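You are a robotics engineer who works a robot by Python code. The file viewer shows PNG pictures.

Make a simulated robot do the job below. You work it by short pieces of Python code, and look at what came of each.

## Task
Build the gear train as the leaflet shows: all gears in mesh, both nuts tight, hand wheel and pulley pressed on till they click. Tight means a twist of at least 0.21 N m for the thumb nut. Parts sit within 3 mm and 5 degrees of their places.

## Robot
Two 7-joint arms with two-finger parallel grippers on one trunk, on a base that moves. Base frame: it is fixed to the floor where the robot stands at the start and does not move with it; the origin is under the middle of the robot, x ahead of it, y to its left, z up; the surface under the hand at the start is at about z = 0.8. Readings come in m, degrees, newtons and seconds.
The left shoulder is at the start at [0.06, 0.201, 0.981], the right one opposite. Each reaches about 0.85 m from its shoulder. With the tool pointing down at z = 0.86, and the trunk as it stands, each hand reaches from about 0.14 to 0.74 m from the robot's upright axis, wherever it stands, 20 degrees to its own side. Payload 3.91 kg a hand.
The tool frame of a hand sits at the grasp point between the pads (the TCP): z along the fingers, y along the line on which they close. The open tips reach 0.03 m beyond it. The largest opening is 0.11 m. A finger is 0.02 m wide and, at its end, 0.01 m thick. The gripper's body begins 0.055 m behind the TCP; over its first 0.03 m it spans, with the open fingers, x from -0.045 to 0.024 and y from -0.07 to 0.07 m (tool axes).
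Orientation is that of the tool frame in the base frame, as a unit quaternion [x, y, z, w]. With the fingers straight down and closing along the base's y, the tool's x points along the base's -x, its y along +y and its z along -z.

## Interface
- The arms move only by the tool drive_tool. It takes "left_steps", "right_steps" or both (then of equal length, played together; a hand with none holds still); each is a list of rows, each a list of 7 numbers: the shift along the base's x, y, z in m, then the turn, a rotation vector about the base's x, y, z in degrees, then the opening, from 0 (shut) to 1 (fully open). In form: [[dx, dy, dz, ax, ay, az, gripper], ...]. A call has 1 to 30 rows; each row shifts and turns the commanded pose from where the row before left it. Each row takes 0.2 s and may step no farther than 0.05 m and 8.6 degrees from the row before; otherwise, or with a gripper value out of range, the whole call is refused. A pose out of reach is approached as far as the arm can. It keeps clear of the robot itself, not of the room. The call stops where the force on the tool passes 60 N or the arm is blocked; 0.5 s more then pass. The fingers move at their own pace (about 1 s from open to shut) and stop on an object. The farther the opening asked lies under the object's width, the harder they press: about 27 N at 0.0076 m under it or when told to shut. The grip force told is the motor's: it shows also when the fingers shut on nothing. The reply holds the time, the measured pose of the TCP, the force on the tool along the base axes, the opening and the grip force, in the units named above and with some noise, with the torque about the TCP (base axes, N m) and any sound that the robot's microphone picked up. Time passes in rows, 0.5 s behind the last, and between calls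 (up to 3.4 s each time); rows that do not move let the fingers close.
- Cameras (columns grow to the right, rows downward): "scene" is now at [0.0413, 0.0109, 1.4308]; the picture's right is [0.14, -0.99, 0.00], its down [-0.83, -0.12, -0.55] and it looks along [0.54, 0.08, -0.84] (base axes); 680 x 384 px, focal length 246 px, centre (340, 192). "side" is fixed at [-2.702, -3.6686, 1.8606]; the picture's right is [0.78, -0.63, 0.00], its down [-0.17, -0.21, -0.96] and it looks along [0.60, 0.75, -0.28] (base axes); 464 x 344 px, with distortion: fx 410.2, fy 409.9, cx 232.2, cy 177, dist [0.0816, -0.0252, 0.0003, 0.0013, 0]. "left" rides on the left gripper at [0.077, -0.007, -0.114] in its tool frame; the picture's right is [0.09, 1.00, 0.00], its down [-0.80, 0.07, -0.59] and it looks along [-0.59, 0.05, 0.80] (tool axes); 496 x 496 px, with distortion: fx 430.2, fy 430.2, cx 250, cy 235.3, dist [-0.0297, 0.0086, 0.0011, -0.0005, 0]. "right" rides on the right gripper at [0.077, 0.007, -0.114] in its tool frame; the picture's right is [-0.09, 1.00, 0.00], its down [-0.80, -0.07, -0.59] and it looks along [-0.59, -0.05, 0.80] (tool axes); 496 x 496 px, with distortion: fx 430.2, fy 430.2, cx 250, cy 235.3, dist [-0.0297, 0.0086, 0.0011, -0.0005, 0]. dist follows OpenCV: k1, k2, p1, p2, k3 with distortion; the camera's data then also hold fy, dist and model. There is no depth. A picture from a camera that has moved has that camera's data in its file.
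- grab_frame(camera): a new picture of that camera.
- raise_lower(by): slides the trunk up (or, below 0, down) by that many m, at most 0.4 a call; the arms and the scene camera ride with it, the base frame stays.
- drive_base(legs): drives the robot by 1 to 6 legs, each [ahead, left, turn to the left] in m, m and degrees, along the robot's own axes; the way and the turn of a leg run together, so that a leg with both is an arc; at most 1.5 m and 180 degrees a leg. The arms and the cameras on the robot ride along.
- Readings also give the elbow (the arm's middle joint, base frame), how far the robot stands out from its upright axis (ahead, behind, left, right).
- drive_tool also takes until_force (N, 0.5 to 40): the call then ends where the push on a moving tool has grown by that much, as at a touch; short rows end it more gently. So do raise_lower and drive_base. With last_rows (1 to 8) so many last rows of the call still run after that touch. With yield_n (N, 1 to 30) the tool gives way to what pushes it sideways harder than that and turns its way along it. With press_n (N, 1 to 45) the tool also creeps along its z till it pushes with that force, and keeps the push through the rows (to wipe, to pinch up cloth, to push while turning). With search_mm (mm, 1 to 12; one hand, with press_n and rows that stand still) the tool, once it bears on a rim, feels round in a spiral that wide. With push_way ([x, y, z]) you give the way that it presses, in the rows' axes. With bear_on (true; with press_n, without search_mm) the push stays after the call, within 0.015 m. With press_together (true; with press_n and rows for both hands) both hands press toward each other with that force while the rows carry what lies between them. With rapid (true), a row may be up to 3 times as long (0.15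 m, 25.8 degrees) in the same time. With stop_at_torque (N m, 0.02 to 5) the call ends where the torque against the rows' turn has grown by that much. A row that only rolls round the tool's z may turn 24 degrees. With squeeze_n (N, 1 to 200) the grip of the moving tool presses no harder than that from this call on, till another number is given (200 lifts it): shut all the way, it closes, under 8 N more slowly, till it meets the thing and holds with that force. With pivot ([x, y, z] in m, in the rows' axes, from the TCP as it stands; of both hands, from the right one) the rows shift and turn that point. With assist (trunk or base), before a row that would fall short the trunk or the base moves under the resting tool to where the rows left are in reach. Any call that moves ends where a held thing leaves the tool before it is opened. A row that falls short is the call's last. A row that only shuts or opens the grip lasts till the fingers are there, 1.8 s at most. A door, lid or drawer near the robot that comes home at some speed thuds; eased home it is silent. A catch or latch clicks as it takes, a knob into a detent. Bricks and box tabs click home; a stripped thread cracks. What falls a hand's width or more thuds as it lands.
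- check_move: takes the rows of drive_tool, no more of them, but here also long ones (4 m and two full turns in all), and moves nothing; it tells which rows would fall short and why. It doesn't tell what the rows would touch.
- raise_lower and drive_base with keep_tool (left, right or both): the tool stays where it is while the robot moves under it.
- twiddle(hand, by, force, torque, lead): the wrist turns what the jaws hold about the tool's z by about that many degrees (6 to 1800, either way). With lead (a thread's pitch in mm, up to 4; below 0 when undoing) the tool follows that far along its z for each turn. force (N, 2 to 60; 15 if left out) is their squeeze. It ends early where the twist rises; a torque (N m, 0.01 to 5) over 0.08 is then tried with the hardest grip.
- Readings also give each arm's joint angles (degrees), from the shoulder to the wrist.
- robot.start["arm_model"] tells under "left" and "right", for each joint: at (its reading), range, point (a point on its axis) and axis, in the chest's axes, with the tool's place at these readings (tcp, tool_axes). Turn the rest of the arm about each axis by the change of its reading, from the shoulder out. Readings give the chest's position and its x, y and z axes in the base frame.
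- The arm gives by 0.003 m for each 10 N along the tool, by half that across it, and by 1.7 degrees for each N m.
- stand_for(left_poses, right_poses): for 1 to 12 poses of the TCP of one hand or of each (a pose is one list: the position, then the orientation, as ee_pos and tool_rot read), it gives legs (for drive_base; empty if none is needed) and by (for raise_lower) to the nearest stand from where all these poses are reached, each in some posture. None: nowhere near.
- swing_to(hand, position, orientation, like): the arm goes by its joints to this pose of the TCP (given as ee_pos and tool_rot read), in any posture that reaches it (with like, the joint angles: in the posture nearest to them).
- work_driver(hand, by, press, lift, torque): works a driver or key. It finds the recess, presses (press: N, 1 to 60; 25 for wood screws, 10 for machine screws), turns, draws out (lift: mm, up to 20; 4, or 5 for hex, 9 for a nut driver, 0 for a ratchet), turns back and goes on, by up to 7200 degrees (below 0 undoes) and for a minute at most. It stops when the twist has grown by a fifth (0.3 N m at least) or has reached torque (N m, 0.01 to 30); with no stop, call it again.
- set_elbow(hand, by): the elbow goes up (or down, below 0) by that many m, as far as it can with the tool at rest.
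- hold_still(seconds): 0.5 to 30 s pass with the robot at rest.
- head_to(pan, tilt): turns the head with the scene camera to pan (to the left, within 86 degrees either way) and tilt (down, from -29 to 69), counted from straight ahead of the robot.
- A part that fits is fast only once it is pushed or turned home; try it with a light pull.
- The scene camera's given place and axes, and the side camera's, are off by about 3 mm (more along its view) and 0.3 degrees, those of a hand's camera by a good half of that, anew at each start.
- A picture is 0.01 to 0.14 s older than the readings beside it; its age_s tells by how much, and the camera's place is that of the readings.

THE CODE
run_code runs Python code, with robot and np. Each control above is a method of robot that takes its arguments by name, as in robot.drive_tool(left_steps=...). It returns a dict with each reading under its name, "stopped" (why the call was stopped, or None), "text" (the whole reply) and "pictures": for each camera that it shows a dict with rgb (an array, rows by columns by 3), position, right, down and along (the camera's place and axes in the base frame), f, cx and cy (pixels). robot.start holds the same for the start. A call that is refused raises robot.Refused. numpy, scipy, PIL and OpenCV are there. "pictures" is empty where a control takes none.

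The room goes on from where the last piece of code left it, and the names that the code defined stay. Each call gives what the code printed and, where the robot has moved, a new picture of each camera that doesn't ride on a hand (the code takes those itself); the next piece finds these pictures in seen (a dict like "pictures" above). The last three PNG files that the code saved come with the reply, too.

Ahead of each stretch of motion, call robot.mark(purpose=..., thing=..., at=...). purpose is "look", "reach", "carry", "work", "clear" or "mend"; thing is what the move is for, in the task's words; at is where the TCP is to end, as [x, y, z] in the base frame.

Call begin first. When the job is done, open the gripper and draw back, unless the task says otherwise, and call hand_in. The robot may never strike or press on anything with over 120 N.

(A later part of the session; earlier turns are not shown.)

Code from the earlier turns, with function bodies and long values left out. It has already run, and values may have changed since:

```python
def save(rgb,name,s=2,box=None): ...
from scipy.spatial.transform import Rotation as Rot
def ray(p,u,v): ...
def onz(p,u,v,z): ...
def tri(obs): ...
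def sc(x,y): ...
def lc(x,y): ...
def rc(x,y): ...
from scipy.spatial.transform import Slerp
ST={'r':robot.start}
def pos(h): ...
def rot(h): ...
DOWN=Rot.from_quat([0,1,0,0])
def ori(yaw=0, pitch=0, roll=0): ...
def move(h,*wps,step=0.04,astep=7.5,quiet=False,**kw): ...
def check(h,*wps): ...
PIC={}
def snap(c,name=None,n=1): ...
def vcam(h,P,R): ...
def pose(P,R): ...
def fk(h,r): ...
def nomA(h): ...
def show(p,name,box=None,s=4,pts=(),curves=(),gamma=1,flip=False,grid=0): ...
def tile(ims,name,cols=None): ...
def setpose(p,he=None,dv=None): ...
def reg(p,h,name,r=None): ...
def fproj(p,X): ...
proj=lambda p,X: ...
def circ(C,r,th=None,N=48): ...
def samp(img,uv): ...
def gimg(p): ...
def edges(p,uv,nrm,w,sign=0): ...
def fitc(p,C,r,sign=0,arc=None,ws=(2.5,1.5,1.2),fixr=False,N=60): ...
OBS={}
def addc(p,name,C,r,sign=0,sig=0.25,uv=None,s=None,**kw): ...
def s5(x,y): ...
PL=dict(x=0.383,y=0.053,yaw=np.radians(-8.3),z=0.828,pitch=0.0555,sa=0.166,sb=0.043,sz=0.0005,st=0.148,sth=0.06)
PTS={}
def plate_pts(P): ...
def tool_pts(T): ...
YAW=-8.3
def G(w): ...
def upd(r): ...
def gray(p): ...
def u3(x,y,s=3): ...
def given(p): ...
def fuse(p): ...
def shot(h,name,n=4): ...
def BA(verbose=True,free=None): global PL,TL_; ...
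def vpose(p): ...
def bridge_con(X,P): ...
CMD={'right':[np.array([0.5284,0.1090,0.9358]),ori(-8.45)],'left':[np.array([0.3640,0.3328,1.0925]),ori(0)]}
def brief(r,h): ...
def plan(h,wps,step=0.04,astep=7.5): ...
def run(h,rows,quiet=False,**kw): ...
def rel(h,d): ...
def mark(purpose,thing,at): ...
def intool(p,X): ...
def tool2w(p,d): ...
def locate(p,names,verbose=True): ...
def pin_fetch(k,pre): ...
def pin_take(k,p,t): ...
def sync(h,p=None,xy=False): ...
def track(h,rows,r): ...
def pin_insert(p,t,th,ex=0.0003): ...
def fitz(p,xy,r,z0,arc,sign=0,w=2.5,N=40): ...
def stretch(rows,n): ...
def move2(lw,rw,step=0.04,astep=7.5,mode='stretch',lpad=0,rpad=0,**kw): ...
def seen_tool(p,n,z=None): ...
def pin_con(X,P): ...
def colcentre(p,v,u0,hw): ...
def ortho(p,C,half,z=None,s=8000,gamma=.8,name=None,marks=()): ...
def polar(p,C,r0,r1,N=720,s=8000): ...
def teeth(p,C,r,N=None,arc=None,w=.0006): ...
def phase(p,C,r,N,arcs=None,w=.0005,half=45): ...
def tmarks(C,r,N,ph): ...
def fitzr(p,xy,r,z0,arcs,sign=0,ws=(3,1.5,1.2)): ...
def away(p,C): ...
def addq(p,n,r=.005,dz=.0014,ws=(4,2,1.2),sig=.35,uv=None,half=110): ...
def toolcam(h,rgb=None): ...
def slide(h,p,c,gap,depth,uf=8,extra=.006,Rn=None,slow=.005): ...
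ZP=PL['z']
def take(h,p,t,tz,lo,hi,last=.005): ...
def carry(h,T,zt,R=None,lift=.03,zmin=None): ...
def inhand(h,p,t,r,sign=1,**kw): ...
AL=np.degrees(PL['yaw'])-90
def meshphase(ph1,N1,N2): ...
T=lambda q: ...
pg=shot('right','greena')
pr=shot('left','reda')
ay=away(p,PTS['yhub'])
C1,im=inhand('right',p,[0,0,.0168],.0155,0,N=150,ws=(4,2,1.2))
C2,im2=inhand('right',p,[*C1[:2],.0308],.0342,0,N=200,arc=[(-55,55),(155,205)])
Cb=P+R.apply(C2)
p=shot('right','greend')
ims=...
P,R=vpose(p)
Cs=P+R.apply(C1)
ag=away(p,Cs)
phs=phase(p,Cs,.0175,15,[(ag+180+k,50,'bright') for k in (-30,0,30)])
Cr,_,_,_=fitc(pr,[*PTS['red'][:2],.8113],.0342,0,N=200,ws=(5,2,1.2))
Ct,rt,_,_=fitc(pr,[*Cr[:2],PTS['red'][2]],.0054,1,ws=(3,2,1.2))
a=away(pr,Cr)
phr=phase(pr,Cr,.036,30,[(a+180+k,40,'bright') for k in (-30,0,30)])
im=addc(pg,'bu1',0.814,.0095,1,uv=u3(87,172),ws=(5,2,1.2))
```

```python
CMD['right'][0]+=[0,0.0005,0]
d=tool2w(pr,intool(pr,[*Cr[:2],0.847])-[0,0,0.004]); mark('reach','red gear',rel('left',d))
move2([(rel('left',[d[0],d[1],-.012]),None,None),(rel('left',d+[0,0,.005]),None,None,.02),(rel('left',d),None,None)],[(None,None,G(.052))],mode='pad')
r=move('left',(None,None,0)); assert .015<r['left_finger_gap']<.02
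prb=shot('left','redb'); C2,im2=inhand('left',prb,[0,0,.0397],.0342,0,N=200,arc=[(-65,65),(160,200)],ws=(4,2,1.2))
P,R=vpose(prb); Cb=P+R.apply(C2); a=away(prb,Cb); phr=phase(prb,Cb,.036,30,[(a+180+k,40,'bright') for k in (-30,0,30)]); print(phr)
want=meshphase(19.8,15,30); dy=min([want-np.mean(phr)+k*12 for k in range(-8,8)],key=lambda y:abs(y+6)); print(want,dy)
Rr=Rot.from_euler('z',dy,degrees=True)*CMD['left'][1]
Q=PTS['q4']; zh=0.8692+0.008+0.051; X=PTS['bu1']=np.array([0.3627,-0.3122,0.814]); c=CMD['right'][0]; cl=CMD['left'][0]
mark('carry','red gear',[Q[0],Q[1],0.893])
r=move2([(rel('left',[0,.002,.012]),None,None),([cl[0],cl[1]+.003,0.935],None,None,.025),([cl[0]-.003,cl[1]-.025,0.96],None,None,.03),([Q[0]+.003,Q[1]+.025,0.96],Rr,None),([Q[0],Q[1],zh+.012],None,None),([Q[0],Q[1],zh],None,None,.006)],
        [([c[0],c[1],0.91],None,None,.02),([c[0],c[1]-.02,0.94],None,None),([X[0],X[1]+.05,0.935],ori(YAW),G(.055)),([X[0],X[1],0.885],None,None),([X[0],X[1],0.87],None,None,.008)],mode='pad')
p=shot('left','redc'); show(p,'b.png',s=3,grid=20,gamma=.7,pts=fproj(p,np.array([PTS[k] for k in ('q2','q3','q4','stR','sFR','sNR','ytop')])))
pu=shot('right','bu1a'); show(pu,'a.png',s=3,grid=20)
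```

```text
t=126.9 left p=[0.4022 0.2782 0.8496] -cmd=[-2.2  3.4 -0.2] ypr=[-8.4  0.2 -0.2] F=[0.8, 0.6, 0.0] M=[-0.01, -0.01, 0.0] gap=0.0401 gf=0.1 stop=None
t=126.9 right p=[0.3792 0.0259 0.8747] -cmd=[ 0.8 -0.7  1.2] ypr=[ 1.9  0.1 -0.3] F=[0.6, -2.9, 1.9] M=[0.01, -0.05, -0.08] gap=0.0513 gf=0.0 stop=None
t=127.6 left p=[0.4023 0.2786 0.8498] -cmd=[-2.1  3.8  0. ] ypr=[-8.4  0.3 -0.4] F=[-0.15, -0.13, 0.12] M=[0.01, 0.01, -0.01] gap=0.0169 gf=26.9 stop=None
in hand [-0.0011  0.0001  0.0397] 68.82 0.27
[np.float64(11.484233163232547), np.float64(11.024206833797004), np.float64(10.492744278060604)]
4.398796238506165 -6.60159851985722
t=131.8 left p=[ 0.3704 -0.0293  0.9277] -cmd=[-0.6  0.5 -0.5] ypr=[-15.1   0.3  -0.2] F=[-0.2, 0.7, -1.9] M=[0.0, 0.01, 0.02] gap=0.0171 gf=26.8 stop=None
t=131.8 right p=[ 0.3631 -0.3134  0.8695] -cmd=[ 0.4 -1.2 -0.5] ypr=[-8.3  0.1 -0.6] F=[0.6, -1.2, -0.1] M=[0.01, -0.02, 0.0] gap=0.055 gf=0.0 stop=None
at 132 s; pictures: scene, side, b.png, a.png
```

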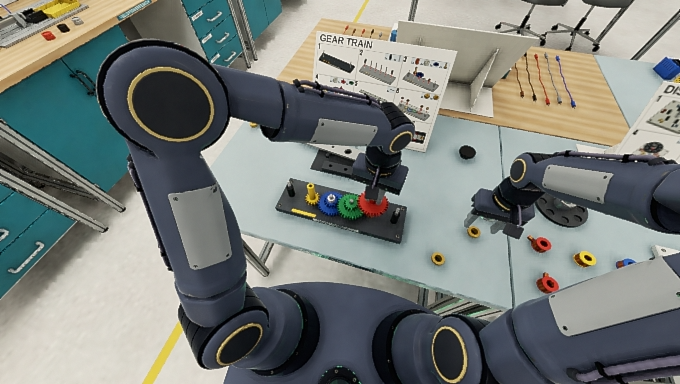

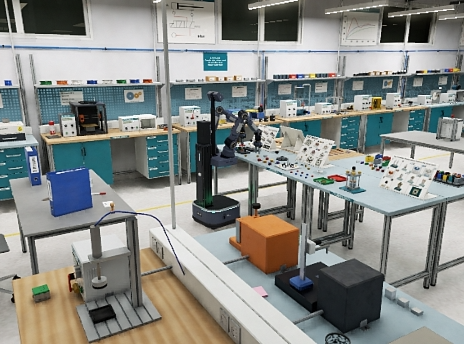

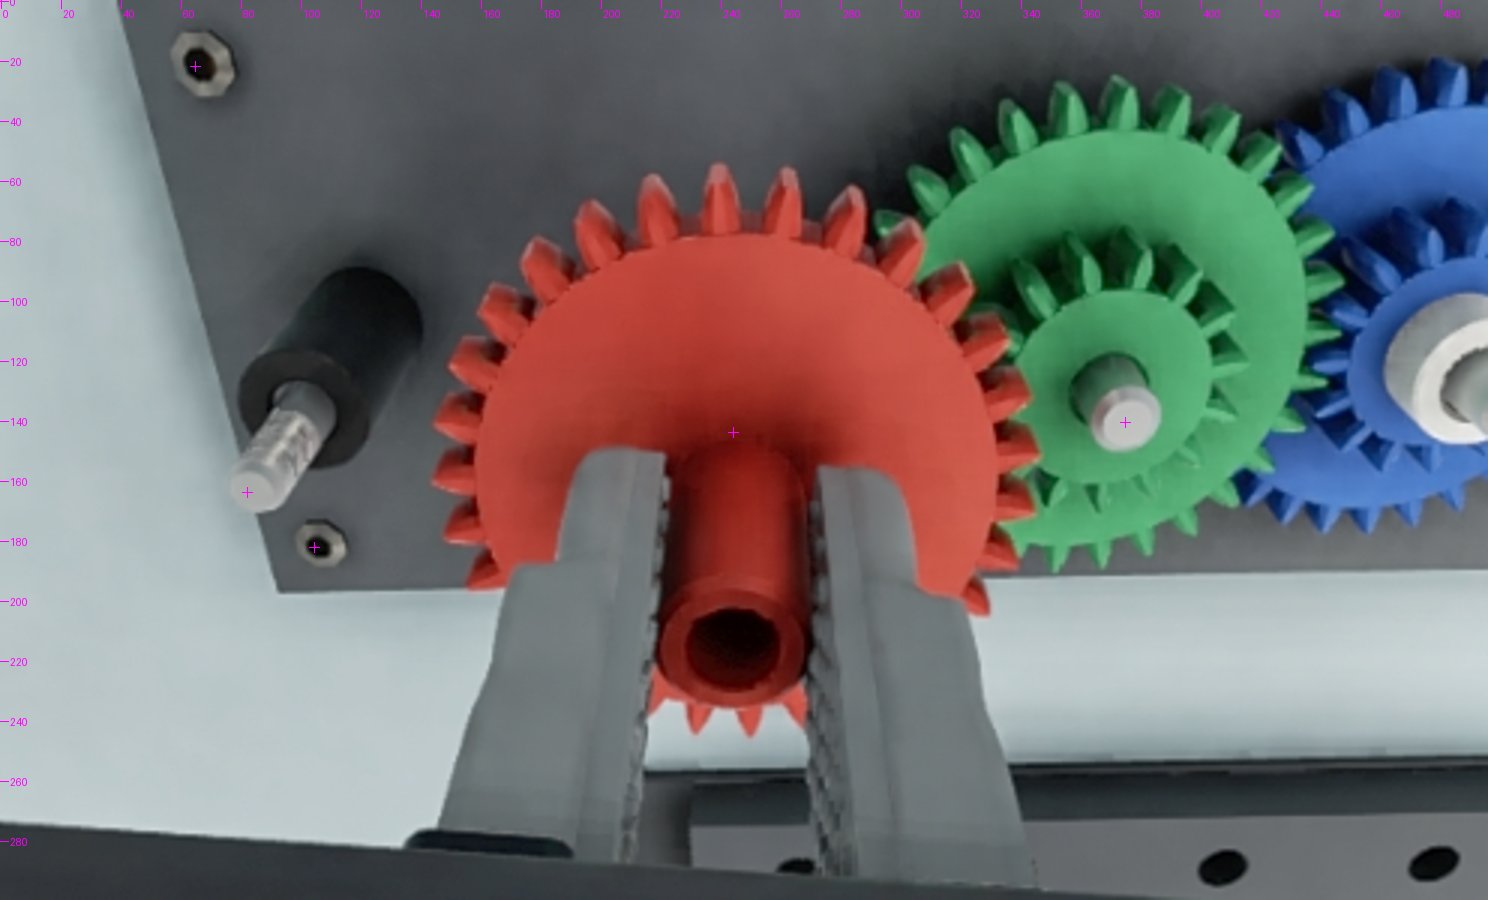

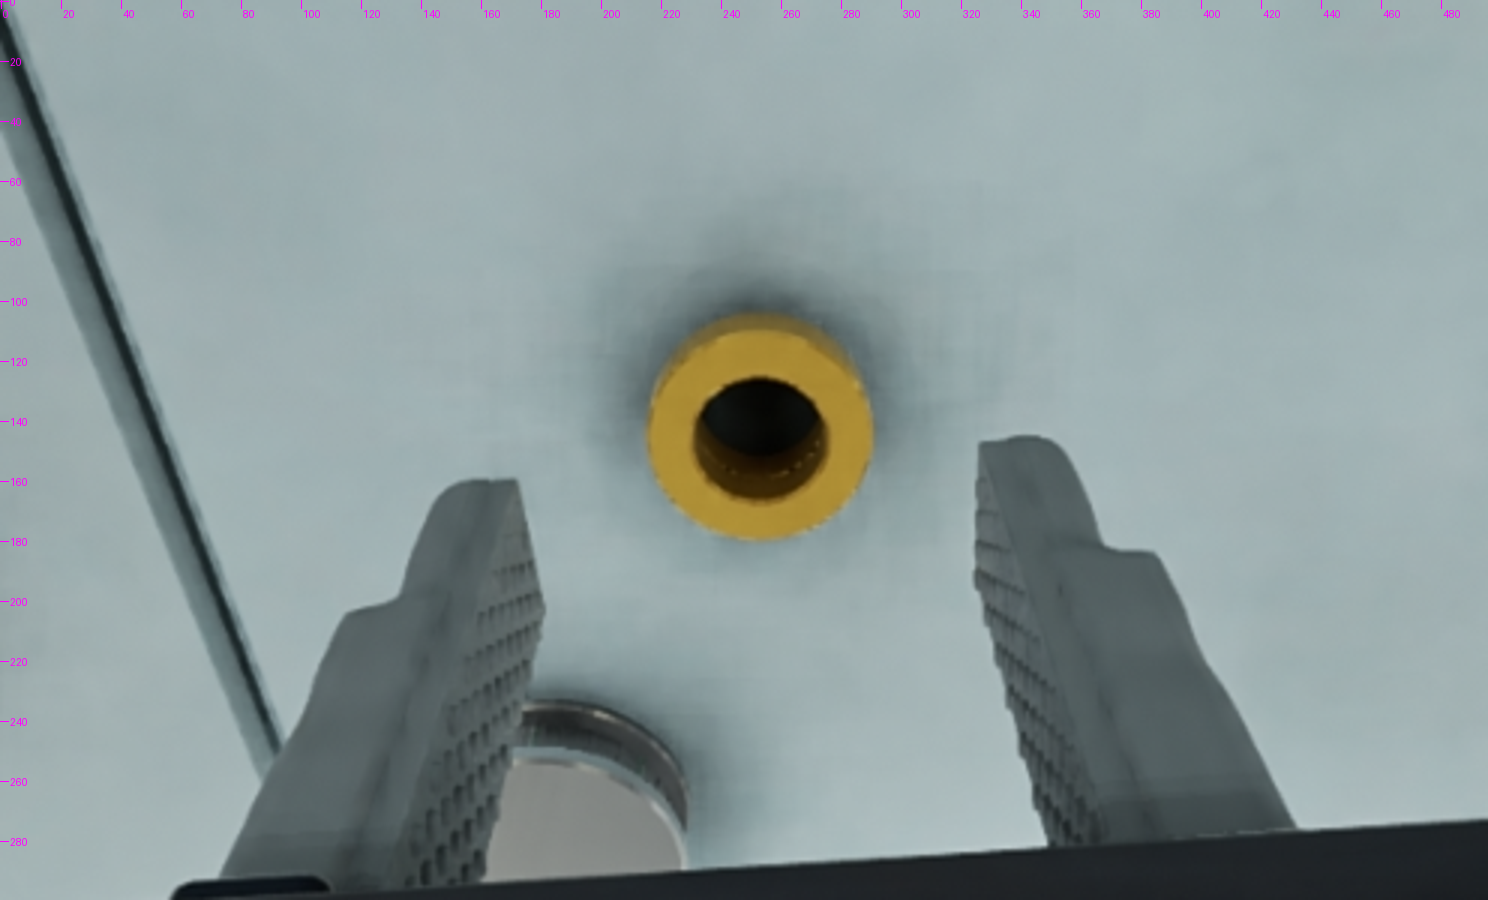

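```python
ims=[addq(p,'q3',half=90),addc(p,'sFR',PTS['sFR'],.0023,1,ws=(3,2,1.2)),addc(p,'sNR',PTS['sNR'],.0023,1,ws=(3,2,1.2))]
locate(p,['q3','sFR','sNR'])
C2,im2=inhand('left',p,[-.001,0,.0397],.0342,0,N=200,arc=(-95,95),ws=(3,2,1.2)); C1,im1=inhand('left',p,[-.001,0,.004],.0054,1,ws=(3,2,1.2))
print('q4',intool(p,PTS['q4']),'h4',intool(p,PTS['h4']))
Cs,rs,_,_=fitc(p,[*PTS['h3'][:2],.8558],.0155,0,N=150); a=away(p,Cs); phs=phase(p,Cs,.0175,15,[(a+180+k,40,'bright') for k in (-30,0,20)]); print('green small',Cs,rs,phs)
P,R=vpose(p); Cb=P+R.apply(C2); ag=away(p,Cb); print('red',phase(p,Cb,.036,30,[(ag+180+k,40,'bright') for k in (-30,0,30)]),'want',meshphase(phs[1],15,30))
tile(ims+[im1,im2],'a.png')
```

```text
redc q3 C=[0.3791 0.0263 0.8678] d=10.18 rms=0.10
redc sFR C=[ 0.4012 -0.1183  0.8218] d=4.44 rms=0.06
redc sNR C=[ 0.3159 -0.1055  0.8218] d=4.73 rms=0.07
loc redc dv [-0.1 -0.4  0.3] [-0.04  0.    0.04] res [[0.3, -0.2], [-0.1, -0.2], [-0.1, 0.3]] true-cmd [-0.4  0.3  0.7]
in hand [-0.0012  0.0001  0.0397] 68.85 0.28
in hand [-0.0013  0.      0.004 ] 10.61 0.3
q4 [-0.0009  0.0001  0.0596] h4 [-0.0012  0.0002  0.1097]
green small [0.3798 0.0262 0.8558] 0.0156998098126345 [np.float64(19.650661698685596), np.float64(19.286865958649813), np.float64(19.23498618943964)]
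red [np.float64(4.739006049450509), np.float64(4.474271344617165), np.float64(4.3267649053275585)] want 4.655363259181257
at 132 s; pictures: a.png
```

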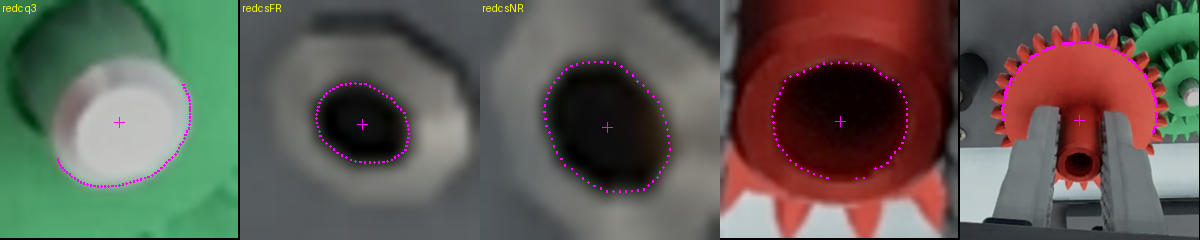

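```python
r=slide('left',p,(0.0,0.0),0.009,0.0272,slow=.015)
p=shot('left','redd'); show(p,'a.png',s=3,grid=20,gamma=.7)
```

```text
t=135.3 left p=[ 0.3708 -0.0291  0.8947] -cmd=[-0.2  0.7  0. ] ypr=[-15.1   0.3  -0.2] F=[0.6, 0.5, -0.6] M=[0.01, -0.03, -0.01] gap=0.0171 gf=26.7 stop=stopped in row 15 (left hand): the force on the tool changed by as much as was asked; the commanded pose now lies on the row's line, as far along as the tool got
   > stopped in row 15 (left hand): the force on the tool changed by as much as was asked; the commanded pose now lies on the row's line, as far along as the tool got
travel 0.0335 expected 0.0362
at 135 s; pictures: scene, side, a.png
```

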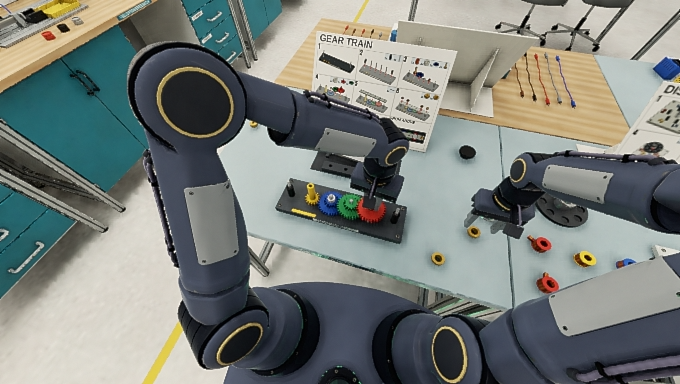

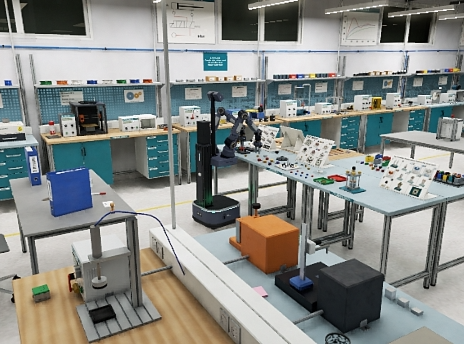

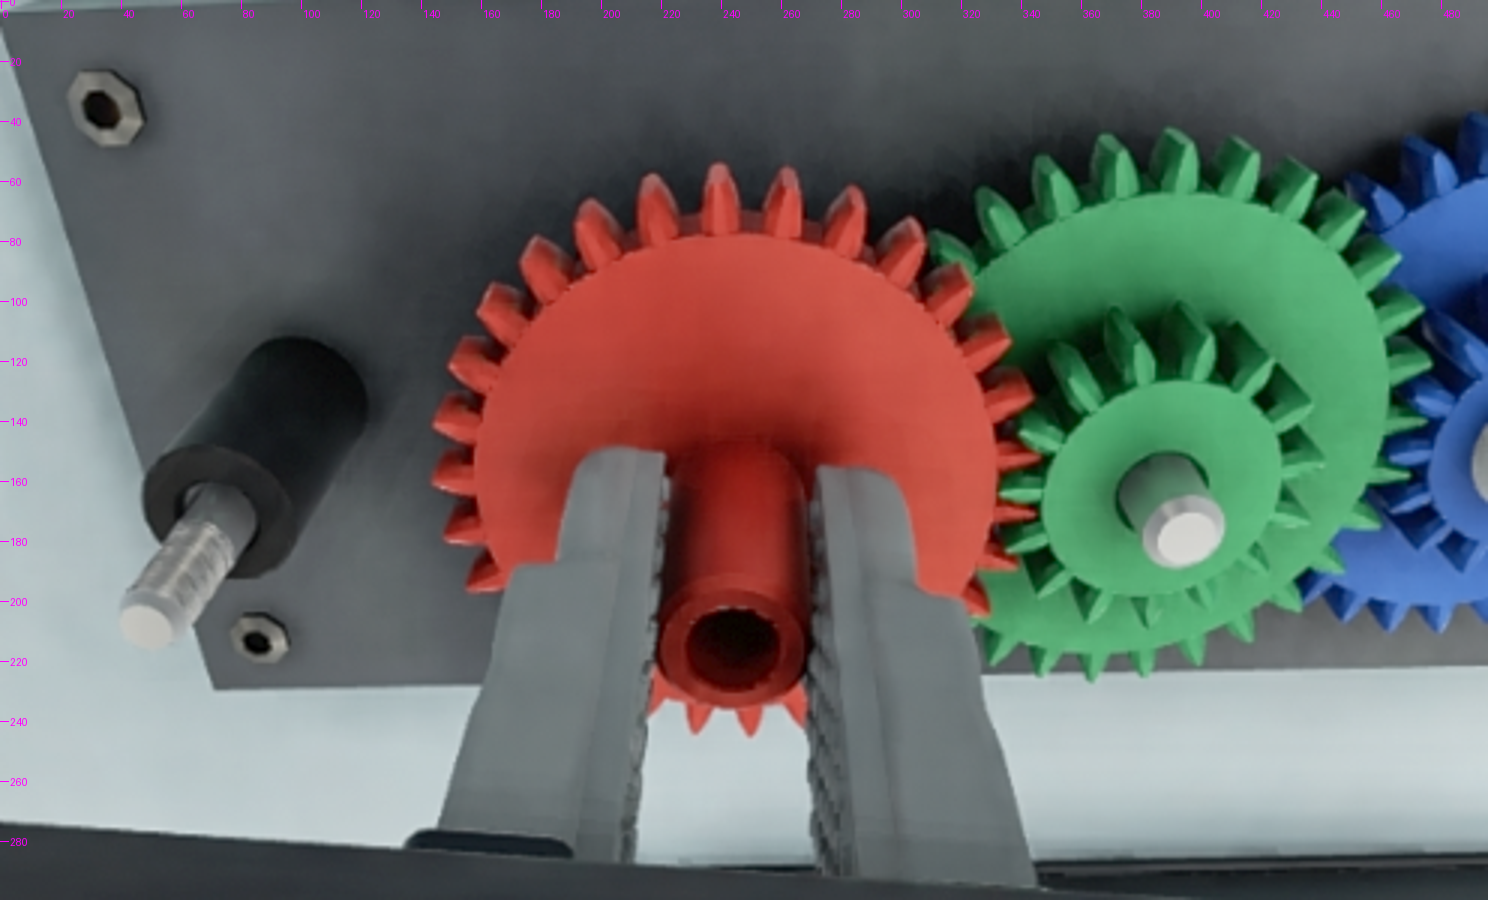

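```python
ims=[addq(p,'q3',half=90,ws=(5,2,1.2)),addc(p,'sFR',PTS['sFR'],.0023,1,ws=(4,2,1.2)),addc(p,'sNR',PTS['sNR'],.0023,1,ws=(4,2,1.2))]
locate(p,['q3','sFR','sNR']); print('TCP',vpose(p)[0],'grasp TCP',vpose(prb)[0])
print('red face',fitzr(p,PTS['h4'][:2],.0342,.854,[(70,260)]))
print('green face',fitzr(p,PTS['h3'][:2],.0342,.842,[(-20,200)]),'green hub',fitzr(p,PTS['h3'][:2],.0155,.856,[(0,360)]))
print('sleeve top',fitzr(p,PTS['stR'][:2],.0099,.857,[(30,120),(200,280)]))
pp=PIC['greend']; print('orange top',fitzr(pp,PTS['h4'][:2],.0099,.842,[(20,100),(190,260)]),'white top',fitzr(pp,PTS['h2'][:2],.0099,.856,[(60,160),(250,320)]),'blue hub',fitzr(pp,PTS['h2'][:2],.0155,.845,[(60,250)]))
tile(ims,'a.png')
```

```text
redd q3 C=[0.3805 0.026  0.8678] d=10.23 rms=0.10
redd sFR C=[ 0.4026 -0.12    0.8218] d=4.50 rms=0.09
redd sNR C=[ 0.3168 -0.1073  0.8218] d=4.83 rms=0.11
loc redd dv [-0.7  0.4 -1.1] [0.   0.   0.01] res [[0.1, -0.2], [-0.1, -0.1], [0.0, 0.1]] true-cmd [ 0.   1.3 -0.3]
TCP [ 0.371  -0.0285  0.8943] grasp TCP [0.4041 0.2781 0.8507]
red face [0.8585 0.0351]
green face [0.8435 0.0344] green hub [0.8575 0.0155]
sleeve top [0.8578 0.0106]
orange top [0.8422 0.0099] white top [0.8556 0.0101] blue hub [0.8442 0.0154]
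at 135 s; pictures: a.png
```

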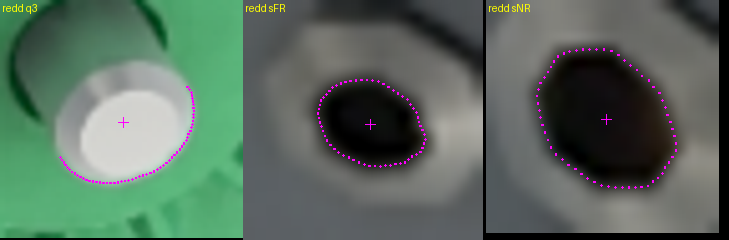

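```python
Bc=(PTS['b3']+PTS['b4'])/2; Be=(PTS['b2']-PTS['b5']); Be/=np.linalg.norm(Be); Bn=np.cross(Be,[0,0,1]); Bn/=np.linalg.norm(Bn); Bu=np.cross(Bn,Be)
print(Bc,Be,Bn,Bu,np.degrees(np.arctan2(Be[1],Be[0])),np.degrees(np.arcsin(Be[2])))
def onplane(p,u,v,C,N): o,d=ray(p,u,v); return o+d*((C-o)@N)/(d@N)
for v,pts in (('R1',[(416,367),(700,384),(1000,403),(1480,429),(480,528),(900,545),(1480,569)]),('R2',[(155,531),(400,542),(800,560),(1480,594),(189,716),(800,737),(1480,758)])):
    for q in pts:
        X=onplane(PIC[v],*u3(*q),Bc,Bu)-Bc; print(v,q,round(X@Be,4),round(X@Bn,4))
for v,pts in (('R1',[(700,368),(1000,387)]),('R2',[(400,525),(800,544),(1480,578)])):
    for q in pts: print('lower edge',(onplane(PIC[v],*u3(*q),Bc-0.0205*Bn,Bn)-Bc)@Bu)
L=lambda a,b:[a+(b-a)*s for s in np.linspace(0,1,15)]
fing=[]
for s in (-1,1):
    c=[Bc+s*n*Bn+e*Be for n,e in ((.021,-.01),(.021,.01),(.043,.01),(.043,-.01))]; fing+=L(c[0],c[1])+L(c[1],c[2])+L(c[2],c[3])+L(c[3],c[0])
tile([ortho(PIC[v],Bc,.07,.812,5000,gamma=.5,marks=fing) for v in ('R1','R2')],'a.png')
print(ST['r']['left_joint angles'])
def bridgeR(e,n,u):  # tool: x toward +e (camera on the left), z down
    return Rot.from_matrix(np.array([e,np.cross(-u,e),-u]).T)
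Rp=bridgeR(Be,Bn,Bu); print((Rp*DOWN.inv()).as_euler('ZYX',degrees=True))
check('left',([0.40,0,0.95],None,.3),([*Bc[:2],0.90],Rp,.6),([*Bc[:2],0.838],Rp,.6),([*Bc[:2],0.93],Rp,.6),([0.3834,0.0537,0.94],ori(AL),.6),([0.3834,0.0537,0.88],ori(AL),.6))
```

```text
[0.6165 0.1391 0.8206] [ 0.3298  0.941  -0.0755] [ 0.9437 -0.3307  0.    ] [0.025  0.0713 0.9971] 70.68701640231987 -4.330752432416142
R1 (416, 367) -0.1678 -0.0224
R1 (700, 384) -0.1023 -0.0219
R1 (1000, 403) -0.0287 -0.0214
R1 (1480, 429) 0.1005 -0.0223
R1 (480, 528) -0.1548 0.0219
R1 (900, 545) -0.0456 0.022
R1 (1480, 569) 0.1238 0.0217
R2 (155, 531) -0.1678 -0.0222
R2 (400, 542) -0.1219 -0.0222
R2 (800, 560) -0.0432 -0.0224
R2 (1480, 594) 0.1061 -0.0225
R2 (189, 716) -0.1684 0.0222
R2 (800, 737) -0.0377 0.0227
R2 (1480, 758) 0.1271 0.0224
lower edge -0.01045075292165742
lower edge -0.009698562502805996
lower edge -0.009803836318037149
lower edge -0.00995253260891302
lower edge -0.010682006966425097
[-33.2, 36.9, 8.1, 103.3, -23.9, 56.1, 41.6]
[-109.313    -4.3308    0.    ]
every row is in reach
at 135 s; pictures: scene, side, a.png
```

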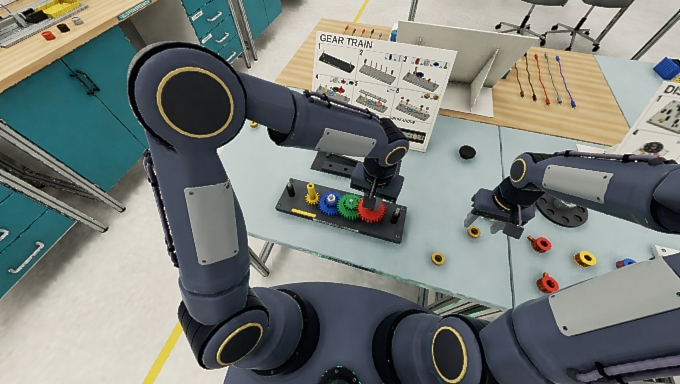

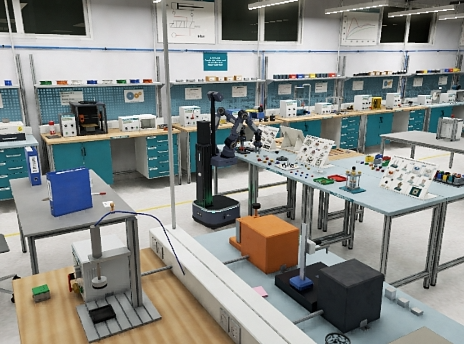

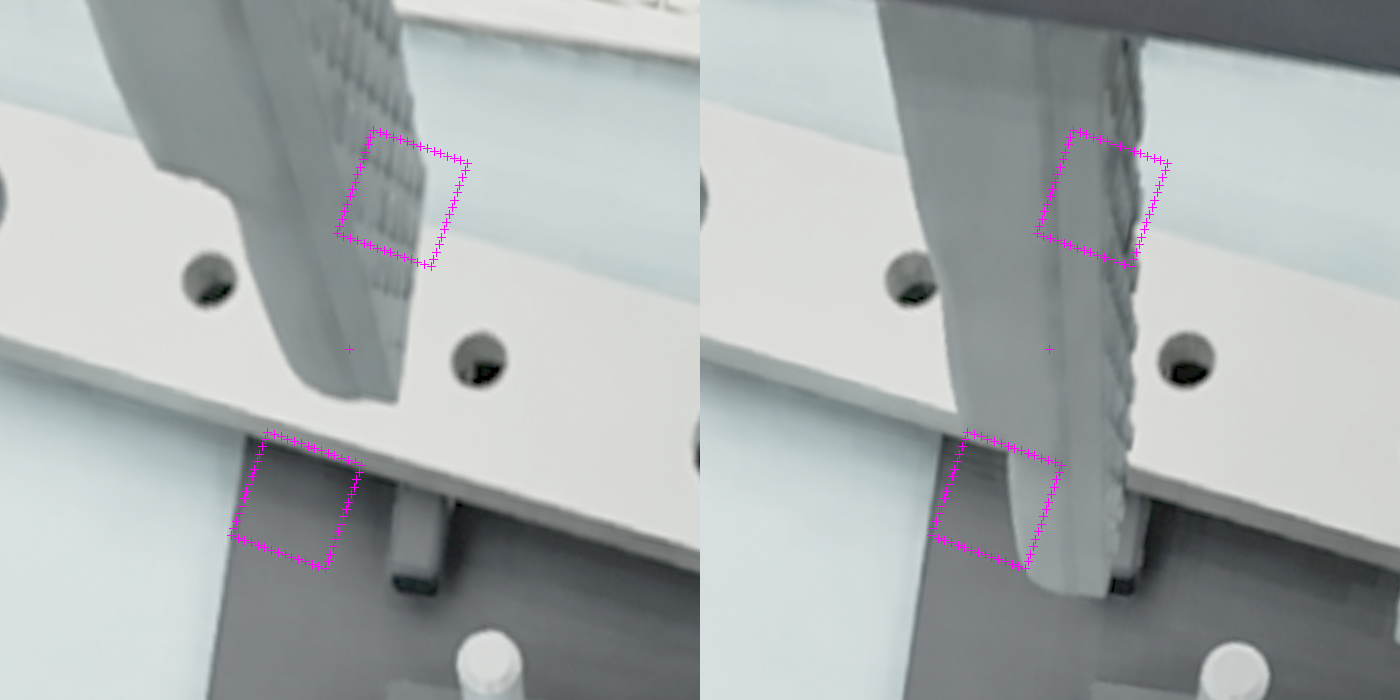

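```python
h='left'; CMD[h][0]+=[0,0.0007,0]
mark('clear','red gear',rel(h,[0,0,0.04]))
move(h,(None,None,G(.036)),quiet=True)
pe=shot(h,'rede')
c=CMD[h][0]; mark('reach','bridge',Bc+0.018*Bu)
Rm=Slerp([0,1],Rot.concatenate([CMD[h][1],Rp]))
move(h,([c[0],c[1],0.93],None,None,.02),([c[0]+.025,c[1]+.015,0.95],Rm(.08),None),(Bc+[-.025,-.012,.115],Rp,G(.072)),(Bc+0.085*Bu,None,None),(Bc+0.07*Bu,None,None,.008))
p=shot(h,'bra'); show(p,'a.png',s=3,grid=20,pts=fproj(p,np.array([PTS[k] for k in ('b2','b3','b4','b5','b6')])))
tile([show(PIC[v],None,(230,40,400,230),4) for v in ('redd','rede')],'b.png')
```

```text
t=140.6 left p=[0.6192 0.1457 0.8913] -cmd=[1.  1.6 0.9] ypr=[-109.1   -4.2   -0.4] F=[0.3, -0.8, -1.0] M=[-0.01, 0.01, 0.0] gap=0.072 gf=0.0 stop=None
at 141 s; pictures: scene, side, a.png, b.png
```

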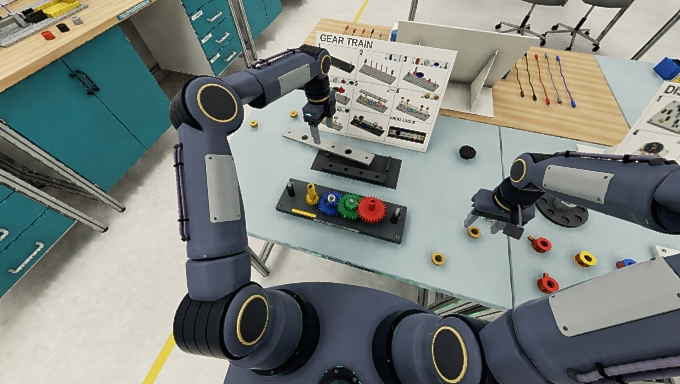

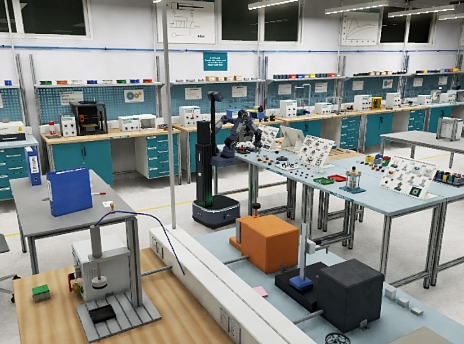

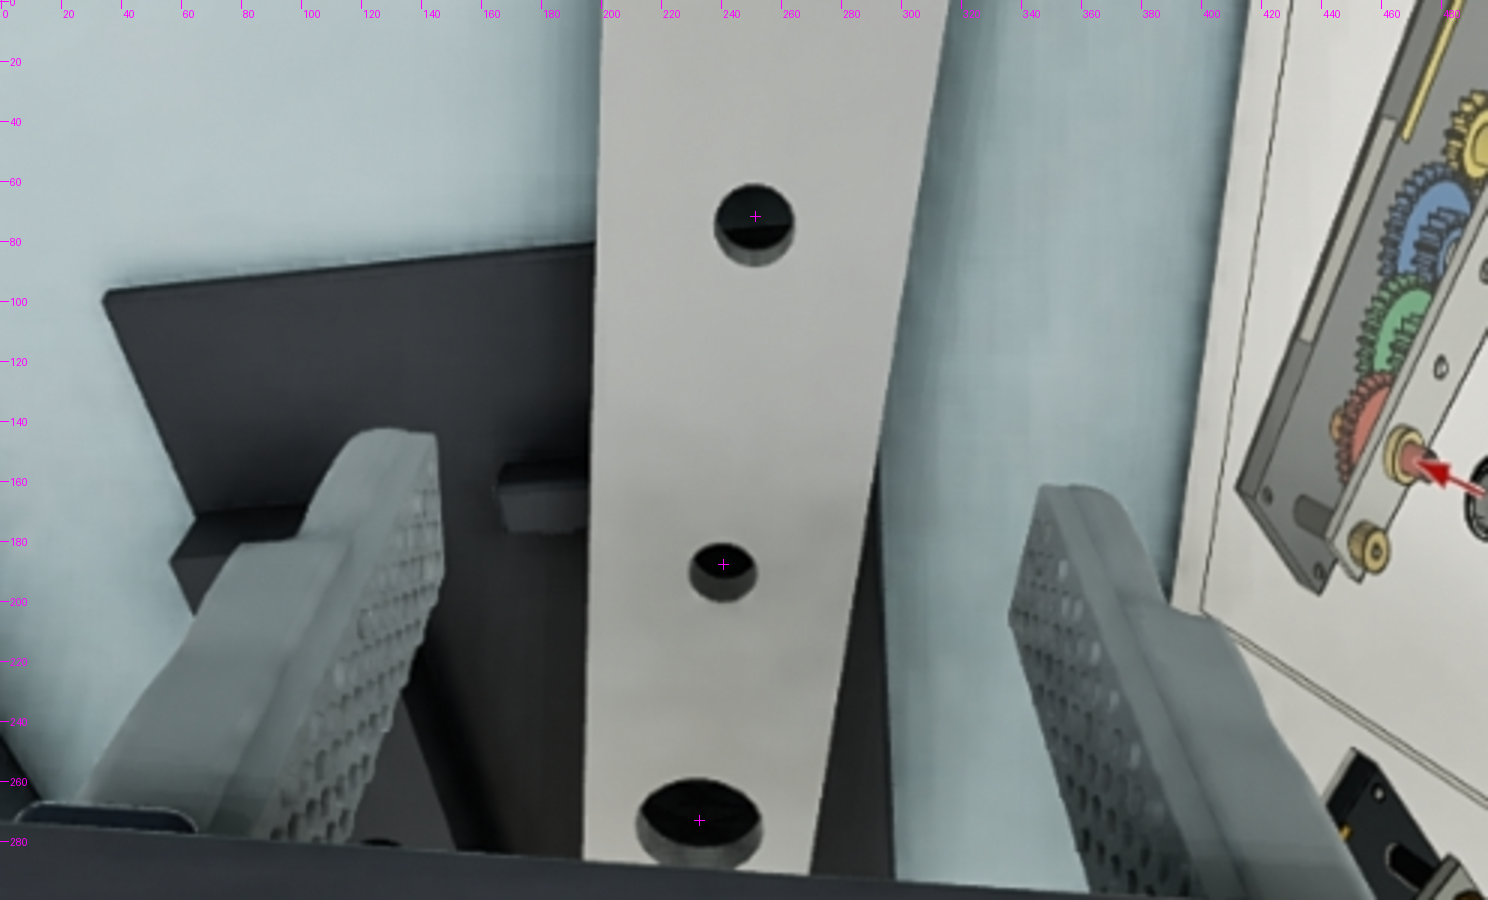

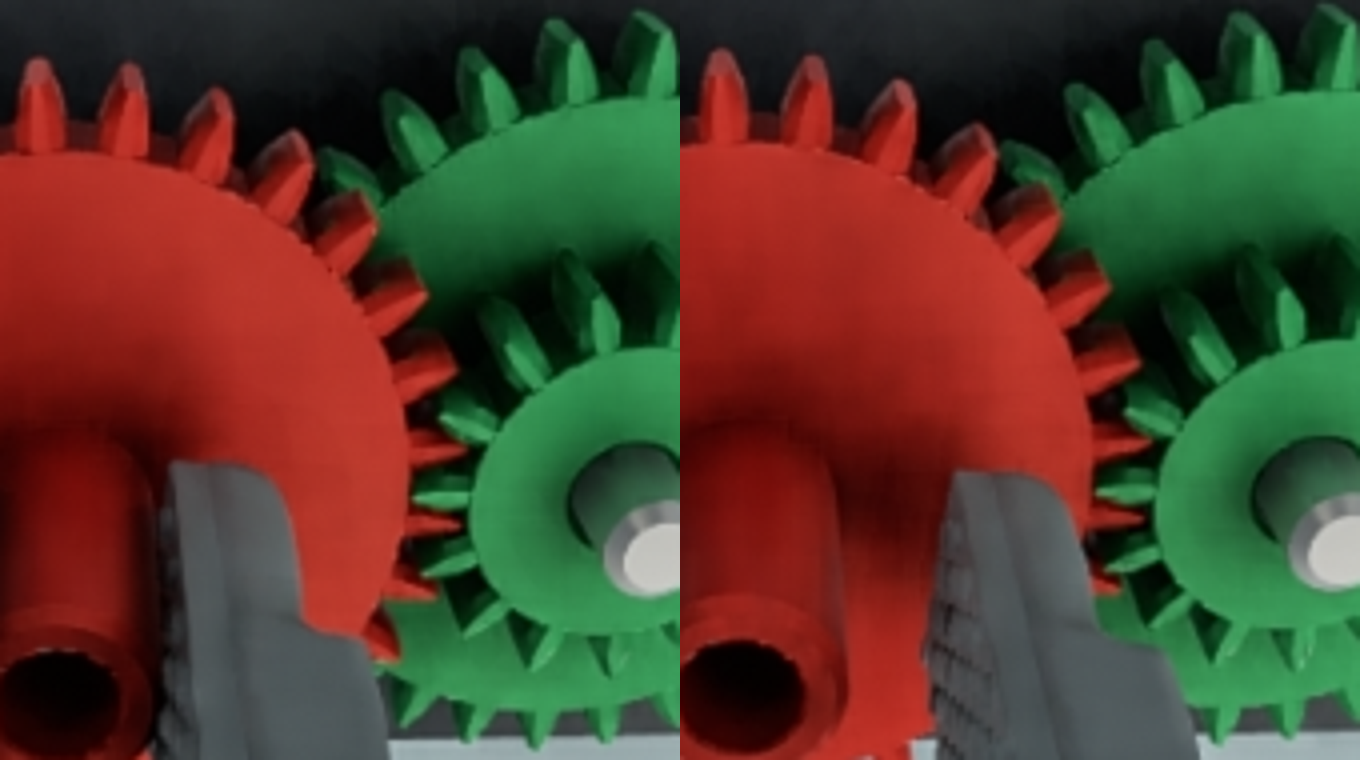

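```python
ims=[addc(p,'b3',PTS['b3'],.0052,1,ws=(5,2,1.2)),addc(p,'b4',PTS['b4'],.0052,1,ws=(5,2,1.2))]
keep={'R0','R1','R2','R3','R5','L1','S1','P4c','P4d','sl1c','sl2c','bluea','yela','yelc','orangc','redc','redd','bra','bluec','sl1a','sl2a','P2c','P3c','greenc','w1c'}
OLD=dict(OBS)
for k in [k for k in OBS if k[0] not in keep or k[1] in ('yhub','ytop','bbig','bu1') or k==('yelc','stL')]: del OBS[k]
BA(free=['b2','b3','b4','b5','b6','bra','q1','q2','q3','q4'])
Bc=(PTS['b3']+PTS['b4'])/2; Be=(PTS['b2']-PTS['b5']); Be/=np.linalg.norm(Be); Bn=np.cross(Be,[0,0,1]); Bn/=np.linalg.norm(Bn); Bu=np.cross(Bn,Be)
print(Bc,np.degrees(np.arctan2(Be[1],Be[0])),np.degrees(np.arcsin(Be[2])))
print('centre in tool',intool(p,Bc),'axis in tool',vpose(p)[1].inv().apply(Be),'true-cmd',vpose(p)[0]-p['cmd']); tile(ims,'a.png')
```

```text
bra b3 C=[0.6257 0.1655 0.8185] d=9.26 rms=0.32
bra b4 C=[0.6065 0.111  0.8228] d=11.30 rms=0.12
cost 43.1 n 465
left [0.67 1.87 0.37] [-0.04  0.05 -0.14] sd [0.38 0.17 0.64] [0.05 0.08 0.05]
right [ 1.02 -0.28 -0.37] [ 0.    0.01 -0.01] sd [0.38 0.18 0.64] [0.05 0.07 0.05]
scene [-0.89 -2.39 -3.87] [-0.09  0.24 -0.18] sd [1.75 2.05 1.82] [0.14 0.17 0.1 ]
plate {'x': (0.3835, 0.0003), 'y': (0.0538, 0.0002), 'yaw': (-0.1477, 0.0008), 'z': (0.8192, 0.0007), 'pitch': (0.0563, 0.0001), 'sa': (0.1681, 0.0002), 'sb': (0.0431, 0.0001), 'sz': (0.0026, 0.0002), 'st': (0.1502, 0.0002), 'sth': (0.0657, 0.0003)}
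tool {'w': 0.0097, 'z': 0.0289, 'g': 0.0554, 'sx': 0.0233, 'sy': 0.0251, 'sz': -0.0644}
  b6 [ 0.5665 -0.002   0.8326] [0.5 0.3 0.8]
  b5 [0.5883 0.0597 0.8275] [0.4 0.3 0.8]
  b3 [0.6257 0.1658 0.8185] [0.4 0.3 0.8]
  b2 [0.6443 0.2186 0.8142] [0.5 0.3 0.9]
  b4 [0.6069 0.1125 0.8233] [0.4 0.3 0.8]
  q3 [0.3793 0.0262 0.869 ] [0.4 0.2 0.7]
  q1 [0.3959 0.1373 0.8693] [0.4 0.3 0.8]
  q4 [ 0.371  -0.0298  0.8698] [0.4 0.3 0.8]
  q2 [0.3877 0.0818 0.8692] [0.4 0.3 0.8]
  dv bra [-0.1 -0.1 -1.4] [ 0.02 -0.01 -0.01]
[0.6163 0.1391 0.8209] 70.58041761105426 -4.517263550744077
centre in tool [-0.0019  0.0001  0.0701] axis in tool [1.     0.0042 0.0076] true-cmd [0.0008 0.0013 0.0003]
at 141 s; pictures: a.png
```

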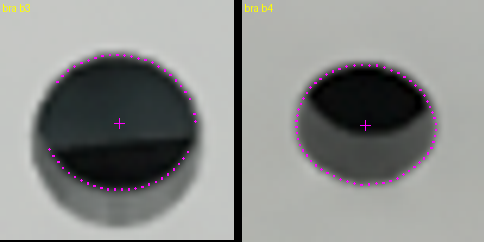

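```python
im=addc(p,'b3',PTS['b3'],.00565,1,ws=(1.5,1.2,1.2),uv=u3(755,225.5)); im.save('a.png')
BA(free=['b2','b3','b4','b5','b6','bra'])
Bc=(PTS['b3']+PTS['b4'])/2; Be=(PTS['b2']-PTS['b5']); Be/=np.linalg.norm(Be); Bn=np.cross(Be,[0,0,1]); Bn/=np.linalg.norm(Bn); Bu=np.cross(Bn,Be)
print(Bc,np.degrees(np.arctan2(Be[1],Be[0])),np.degrees(np.arcsin(Be[2])))
print('centre in tool',intool(p,Bc),'axis in tool',vpose(p)[1].inv().apply(Be),'true-cmd',vpose(p)[0]-p['cmd'])
```

```text
bra b3 C=[0.6253 0.1647 0.8185] d=11.30 rms=0.15
cost 37.6 n 465
left [0.99 1.86 0.19] [-0.04  0.05 -0.13] sd [0.4  0.17 0.63] [0.05 0.08 0.05]
right [ 1.28 -0.22 -0.53] [0.01 0.02 0.  ] sd [0.4  0.19 0.63] [0.05 0.07 0.05]
scene [-1.   -2.38 -3.81] [-0.09  0.25 -0.2 ] sd [1.76 2.05 1.82] [0.14 0.17 0.1 ]
plate {'x': (0.3831, 0.0004), 'y': (0.0538, 0.0002), 'yaw': (-0.1479, 0.0008), 'z': (0.8195, 0.0007), 'pitch': (0.0562, 0.0001), 'sa': (0.168, 0.0002), 'sb': (0.0431, 0.0001), 'sz': (0.0025, 0.0002), 'st': (0.1501, 0.0002), 'sth': (0.0657, 0.0003)}
tool {'w': 0.0097, 'z': 0.0293, 'g': 0.0556, 'sx': 0.0234, 'sy': 0.0252, 'sz': -0.0644}
  b6 [ 0.5664 -0.0021  0.8323] [0.5 0.3 0.8]
  b5 [0.5881 0.0597 0.8274] [0.4 0.3 0.7]
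  b3 [0.6253 0.1656 0.8188] [0.4 0.3 0.8]
  b2 [0.6439 0.2185 0.8145] [0.5 0.4 0.8]
  b4 [0.6067 0.1126 0.8232] [0.4 0.3 0.7]
  dv bra [-0.1  0.7 -0.4] [0.01 0.   0.  ]
[0.616  0.1391 0.821 ] 70.64964627835418 -4.372773985917852
centre in tool [-0.0028  0.0001  0.071 ] axis in tool [1.     0.0032 0.005 ] true-cmd [0.0008 0.0022 0.0013]
at 141 s; pictures: a.png
```

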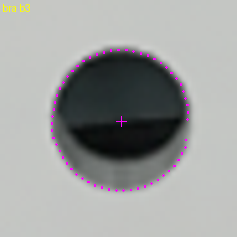

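```python
Rn=CMD[h][1]*Rot.from_rotvec([0,-0.004,0.002])
d=tool2w(p,[-0.0028,0.0001,0.071-0.018]); d1=tool2w(p,[-0.0028,0.0001,0.02])
move(h,(rel(h,d1),Rn,None),(rel(h,d+0.005*Bu),None,None,.018),(rel(h,d),None,None))
r=move(h,(None,None,0))
p=shot(h,'brb'); show(p,'a.png',s=3,grid=20)
```

```text
t=141.8 left p=[0.6156 0.1387 0.838 ] -cmd=[-0.1  0.7  0.2] ypr=[-109.3   -4.5   -0.4] F=[0.0, -0.8, 0.0] M=[-0.02, -0.04, 0.01] gap=0.072 gf=0.0 stop=None
t=143.1 left p=[0.616  0.1391 0.8381] -cmd=[0.3 1.1 0.3] ypr=[-109.3   -4.4   -0.5] F=[-0.24, -0.11, 0.03] M=[-0.03, -0.05, 0.01] gap=0.0439 gf=27.1 stop=None
at 143 s; pictures: scene, side, a.png
```

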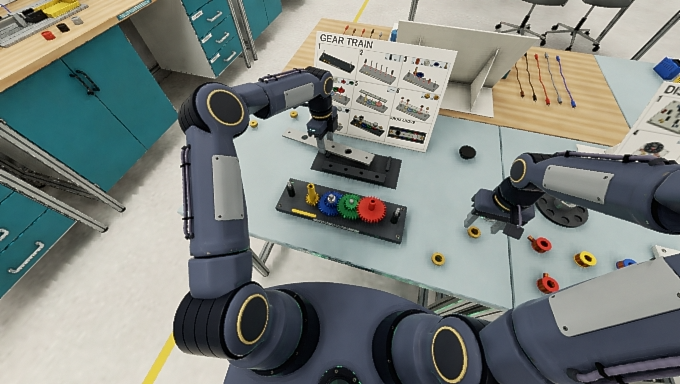

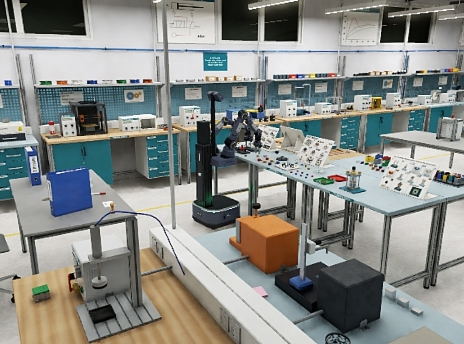

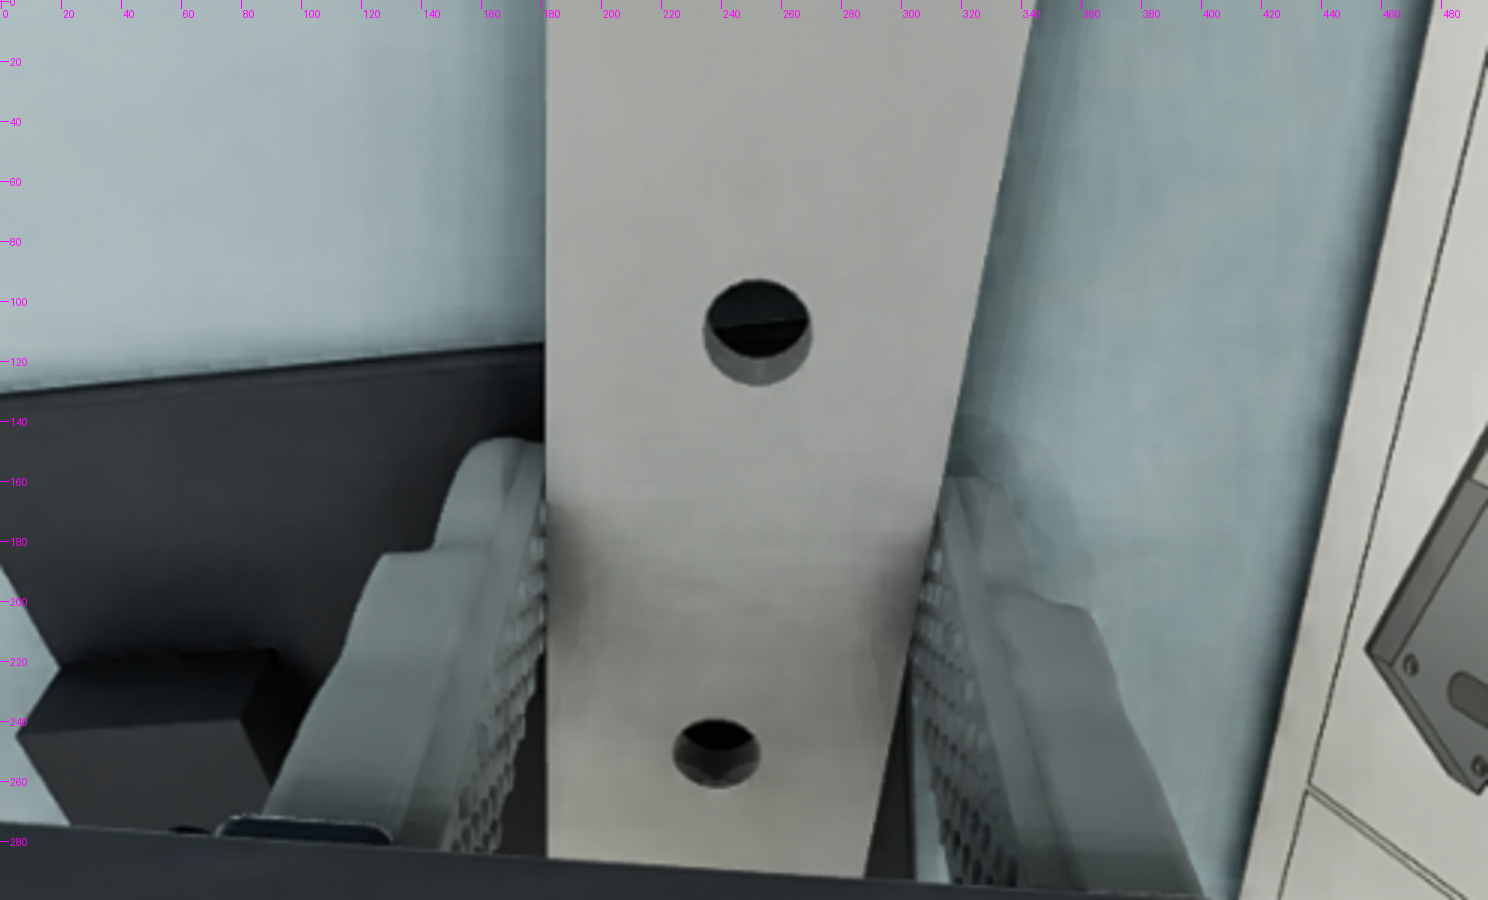

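```python
AL=np.degrees(PL['yaw'])-90; Pc=np.array([PL['x'],PL['y'],0]); c=CMD[h][0]
mark('carry','bridge',[Pc[0],Pc[1],0.883])
Rm=Slerp([0,1],Rot.concatenate([CMD[h][1],ori(AL)]))
r=move(h,(rel(h,[0,0,.006]),None,None),(rel(h,[-.003,0,.04]),None,None,.017),(rel(h,[-.03,-.01,.09]),Rm(.3),None,.028),([Pc[0]+.03,Pc[1]+.01,0.945],Rm(1),None,.032),([Pc[0],Pc[1],0.937],None,None,.016),([Pc[0],Pc[1],0.924],None,None,.005))
p=shot(h,'brc'); show(p,'a.png',s=3,grid=20,gamma=.7,pts=fproj(p,np.array([PTS[k] for k in ('q2','q3','q4','stR','sFR','sNR','ytop')])))
s=shot('scene','S3',6); show(s,'b.png',(260,160,430,260),8)
```

```text
t=147.4 left p=[0.3828 0.0562 0.9235] -cmd=[-0.3  2.4 -0.5] ypr=[-98.4   0.1  -0.2] F=[-0.7, -0.2, -3.9] M=[0.01, -0.02, -0.01] gap=0.0439 gf=26.6 stop=None
at 147 s; pictures: scene, side, a.png, b.png
```

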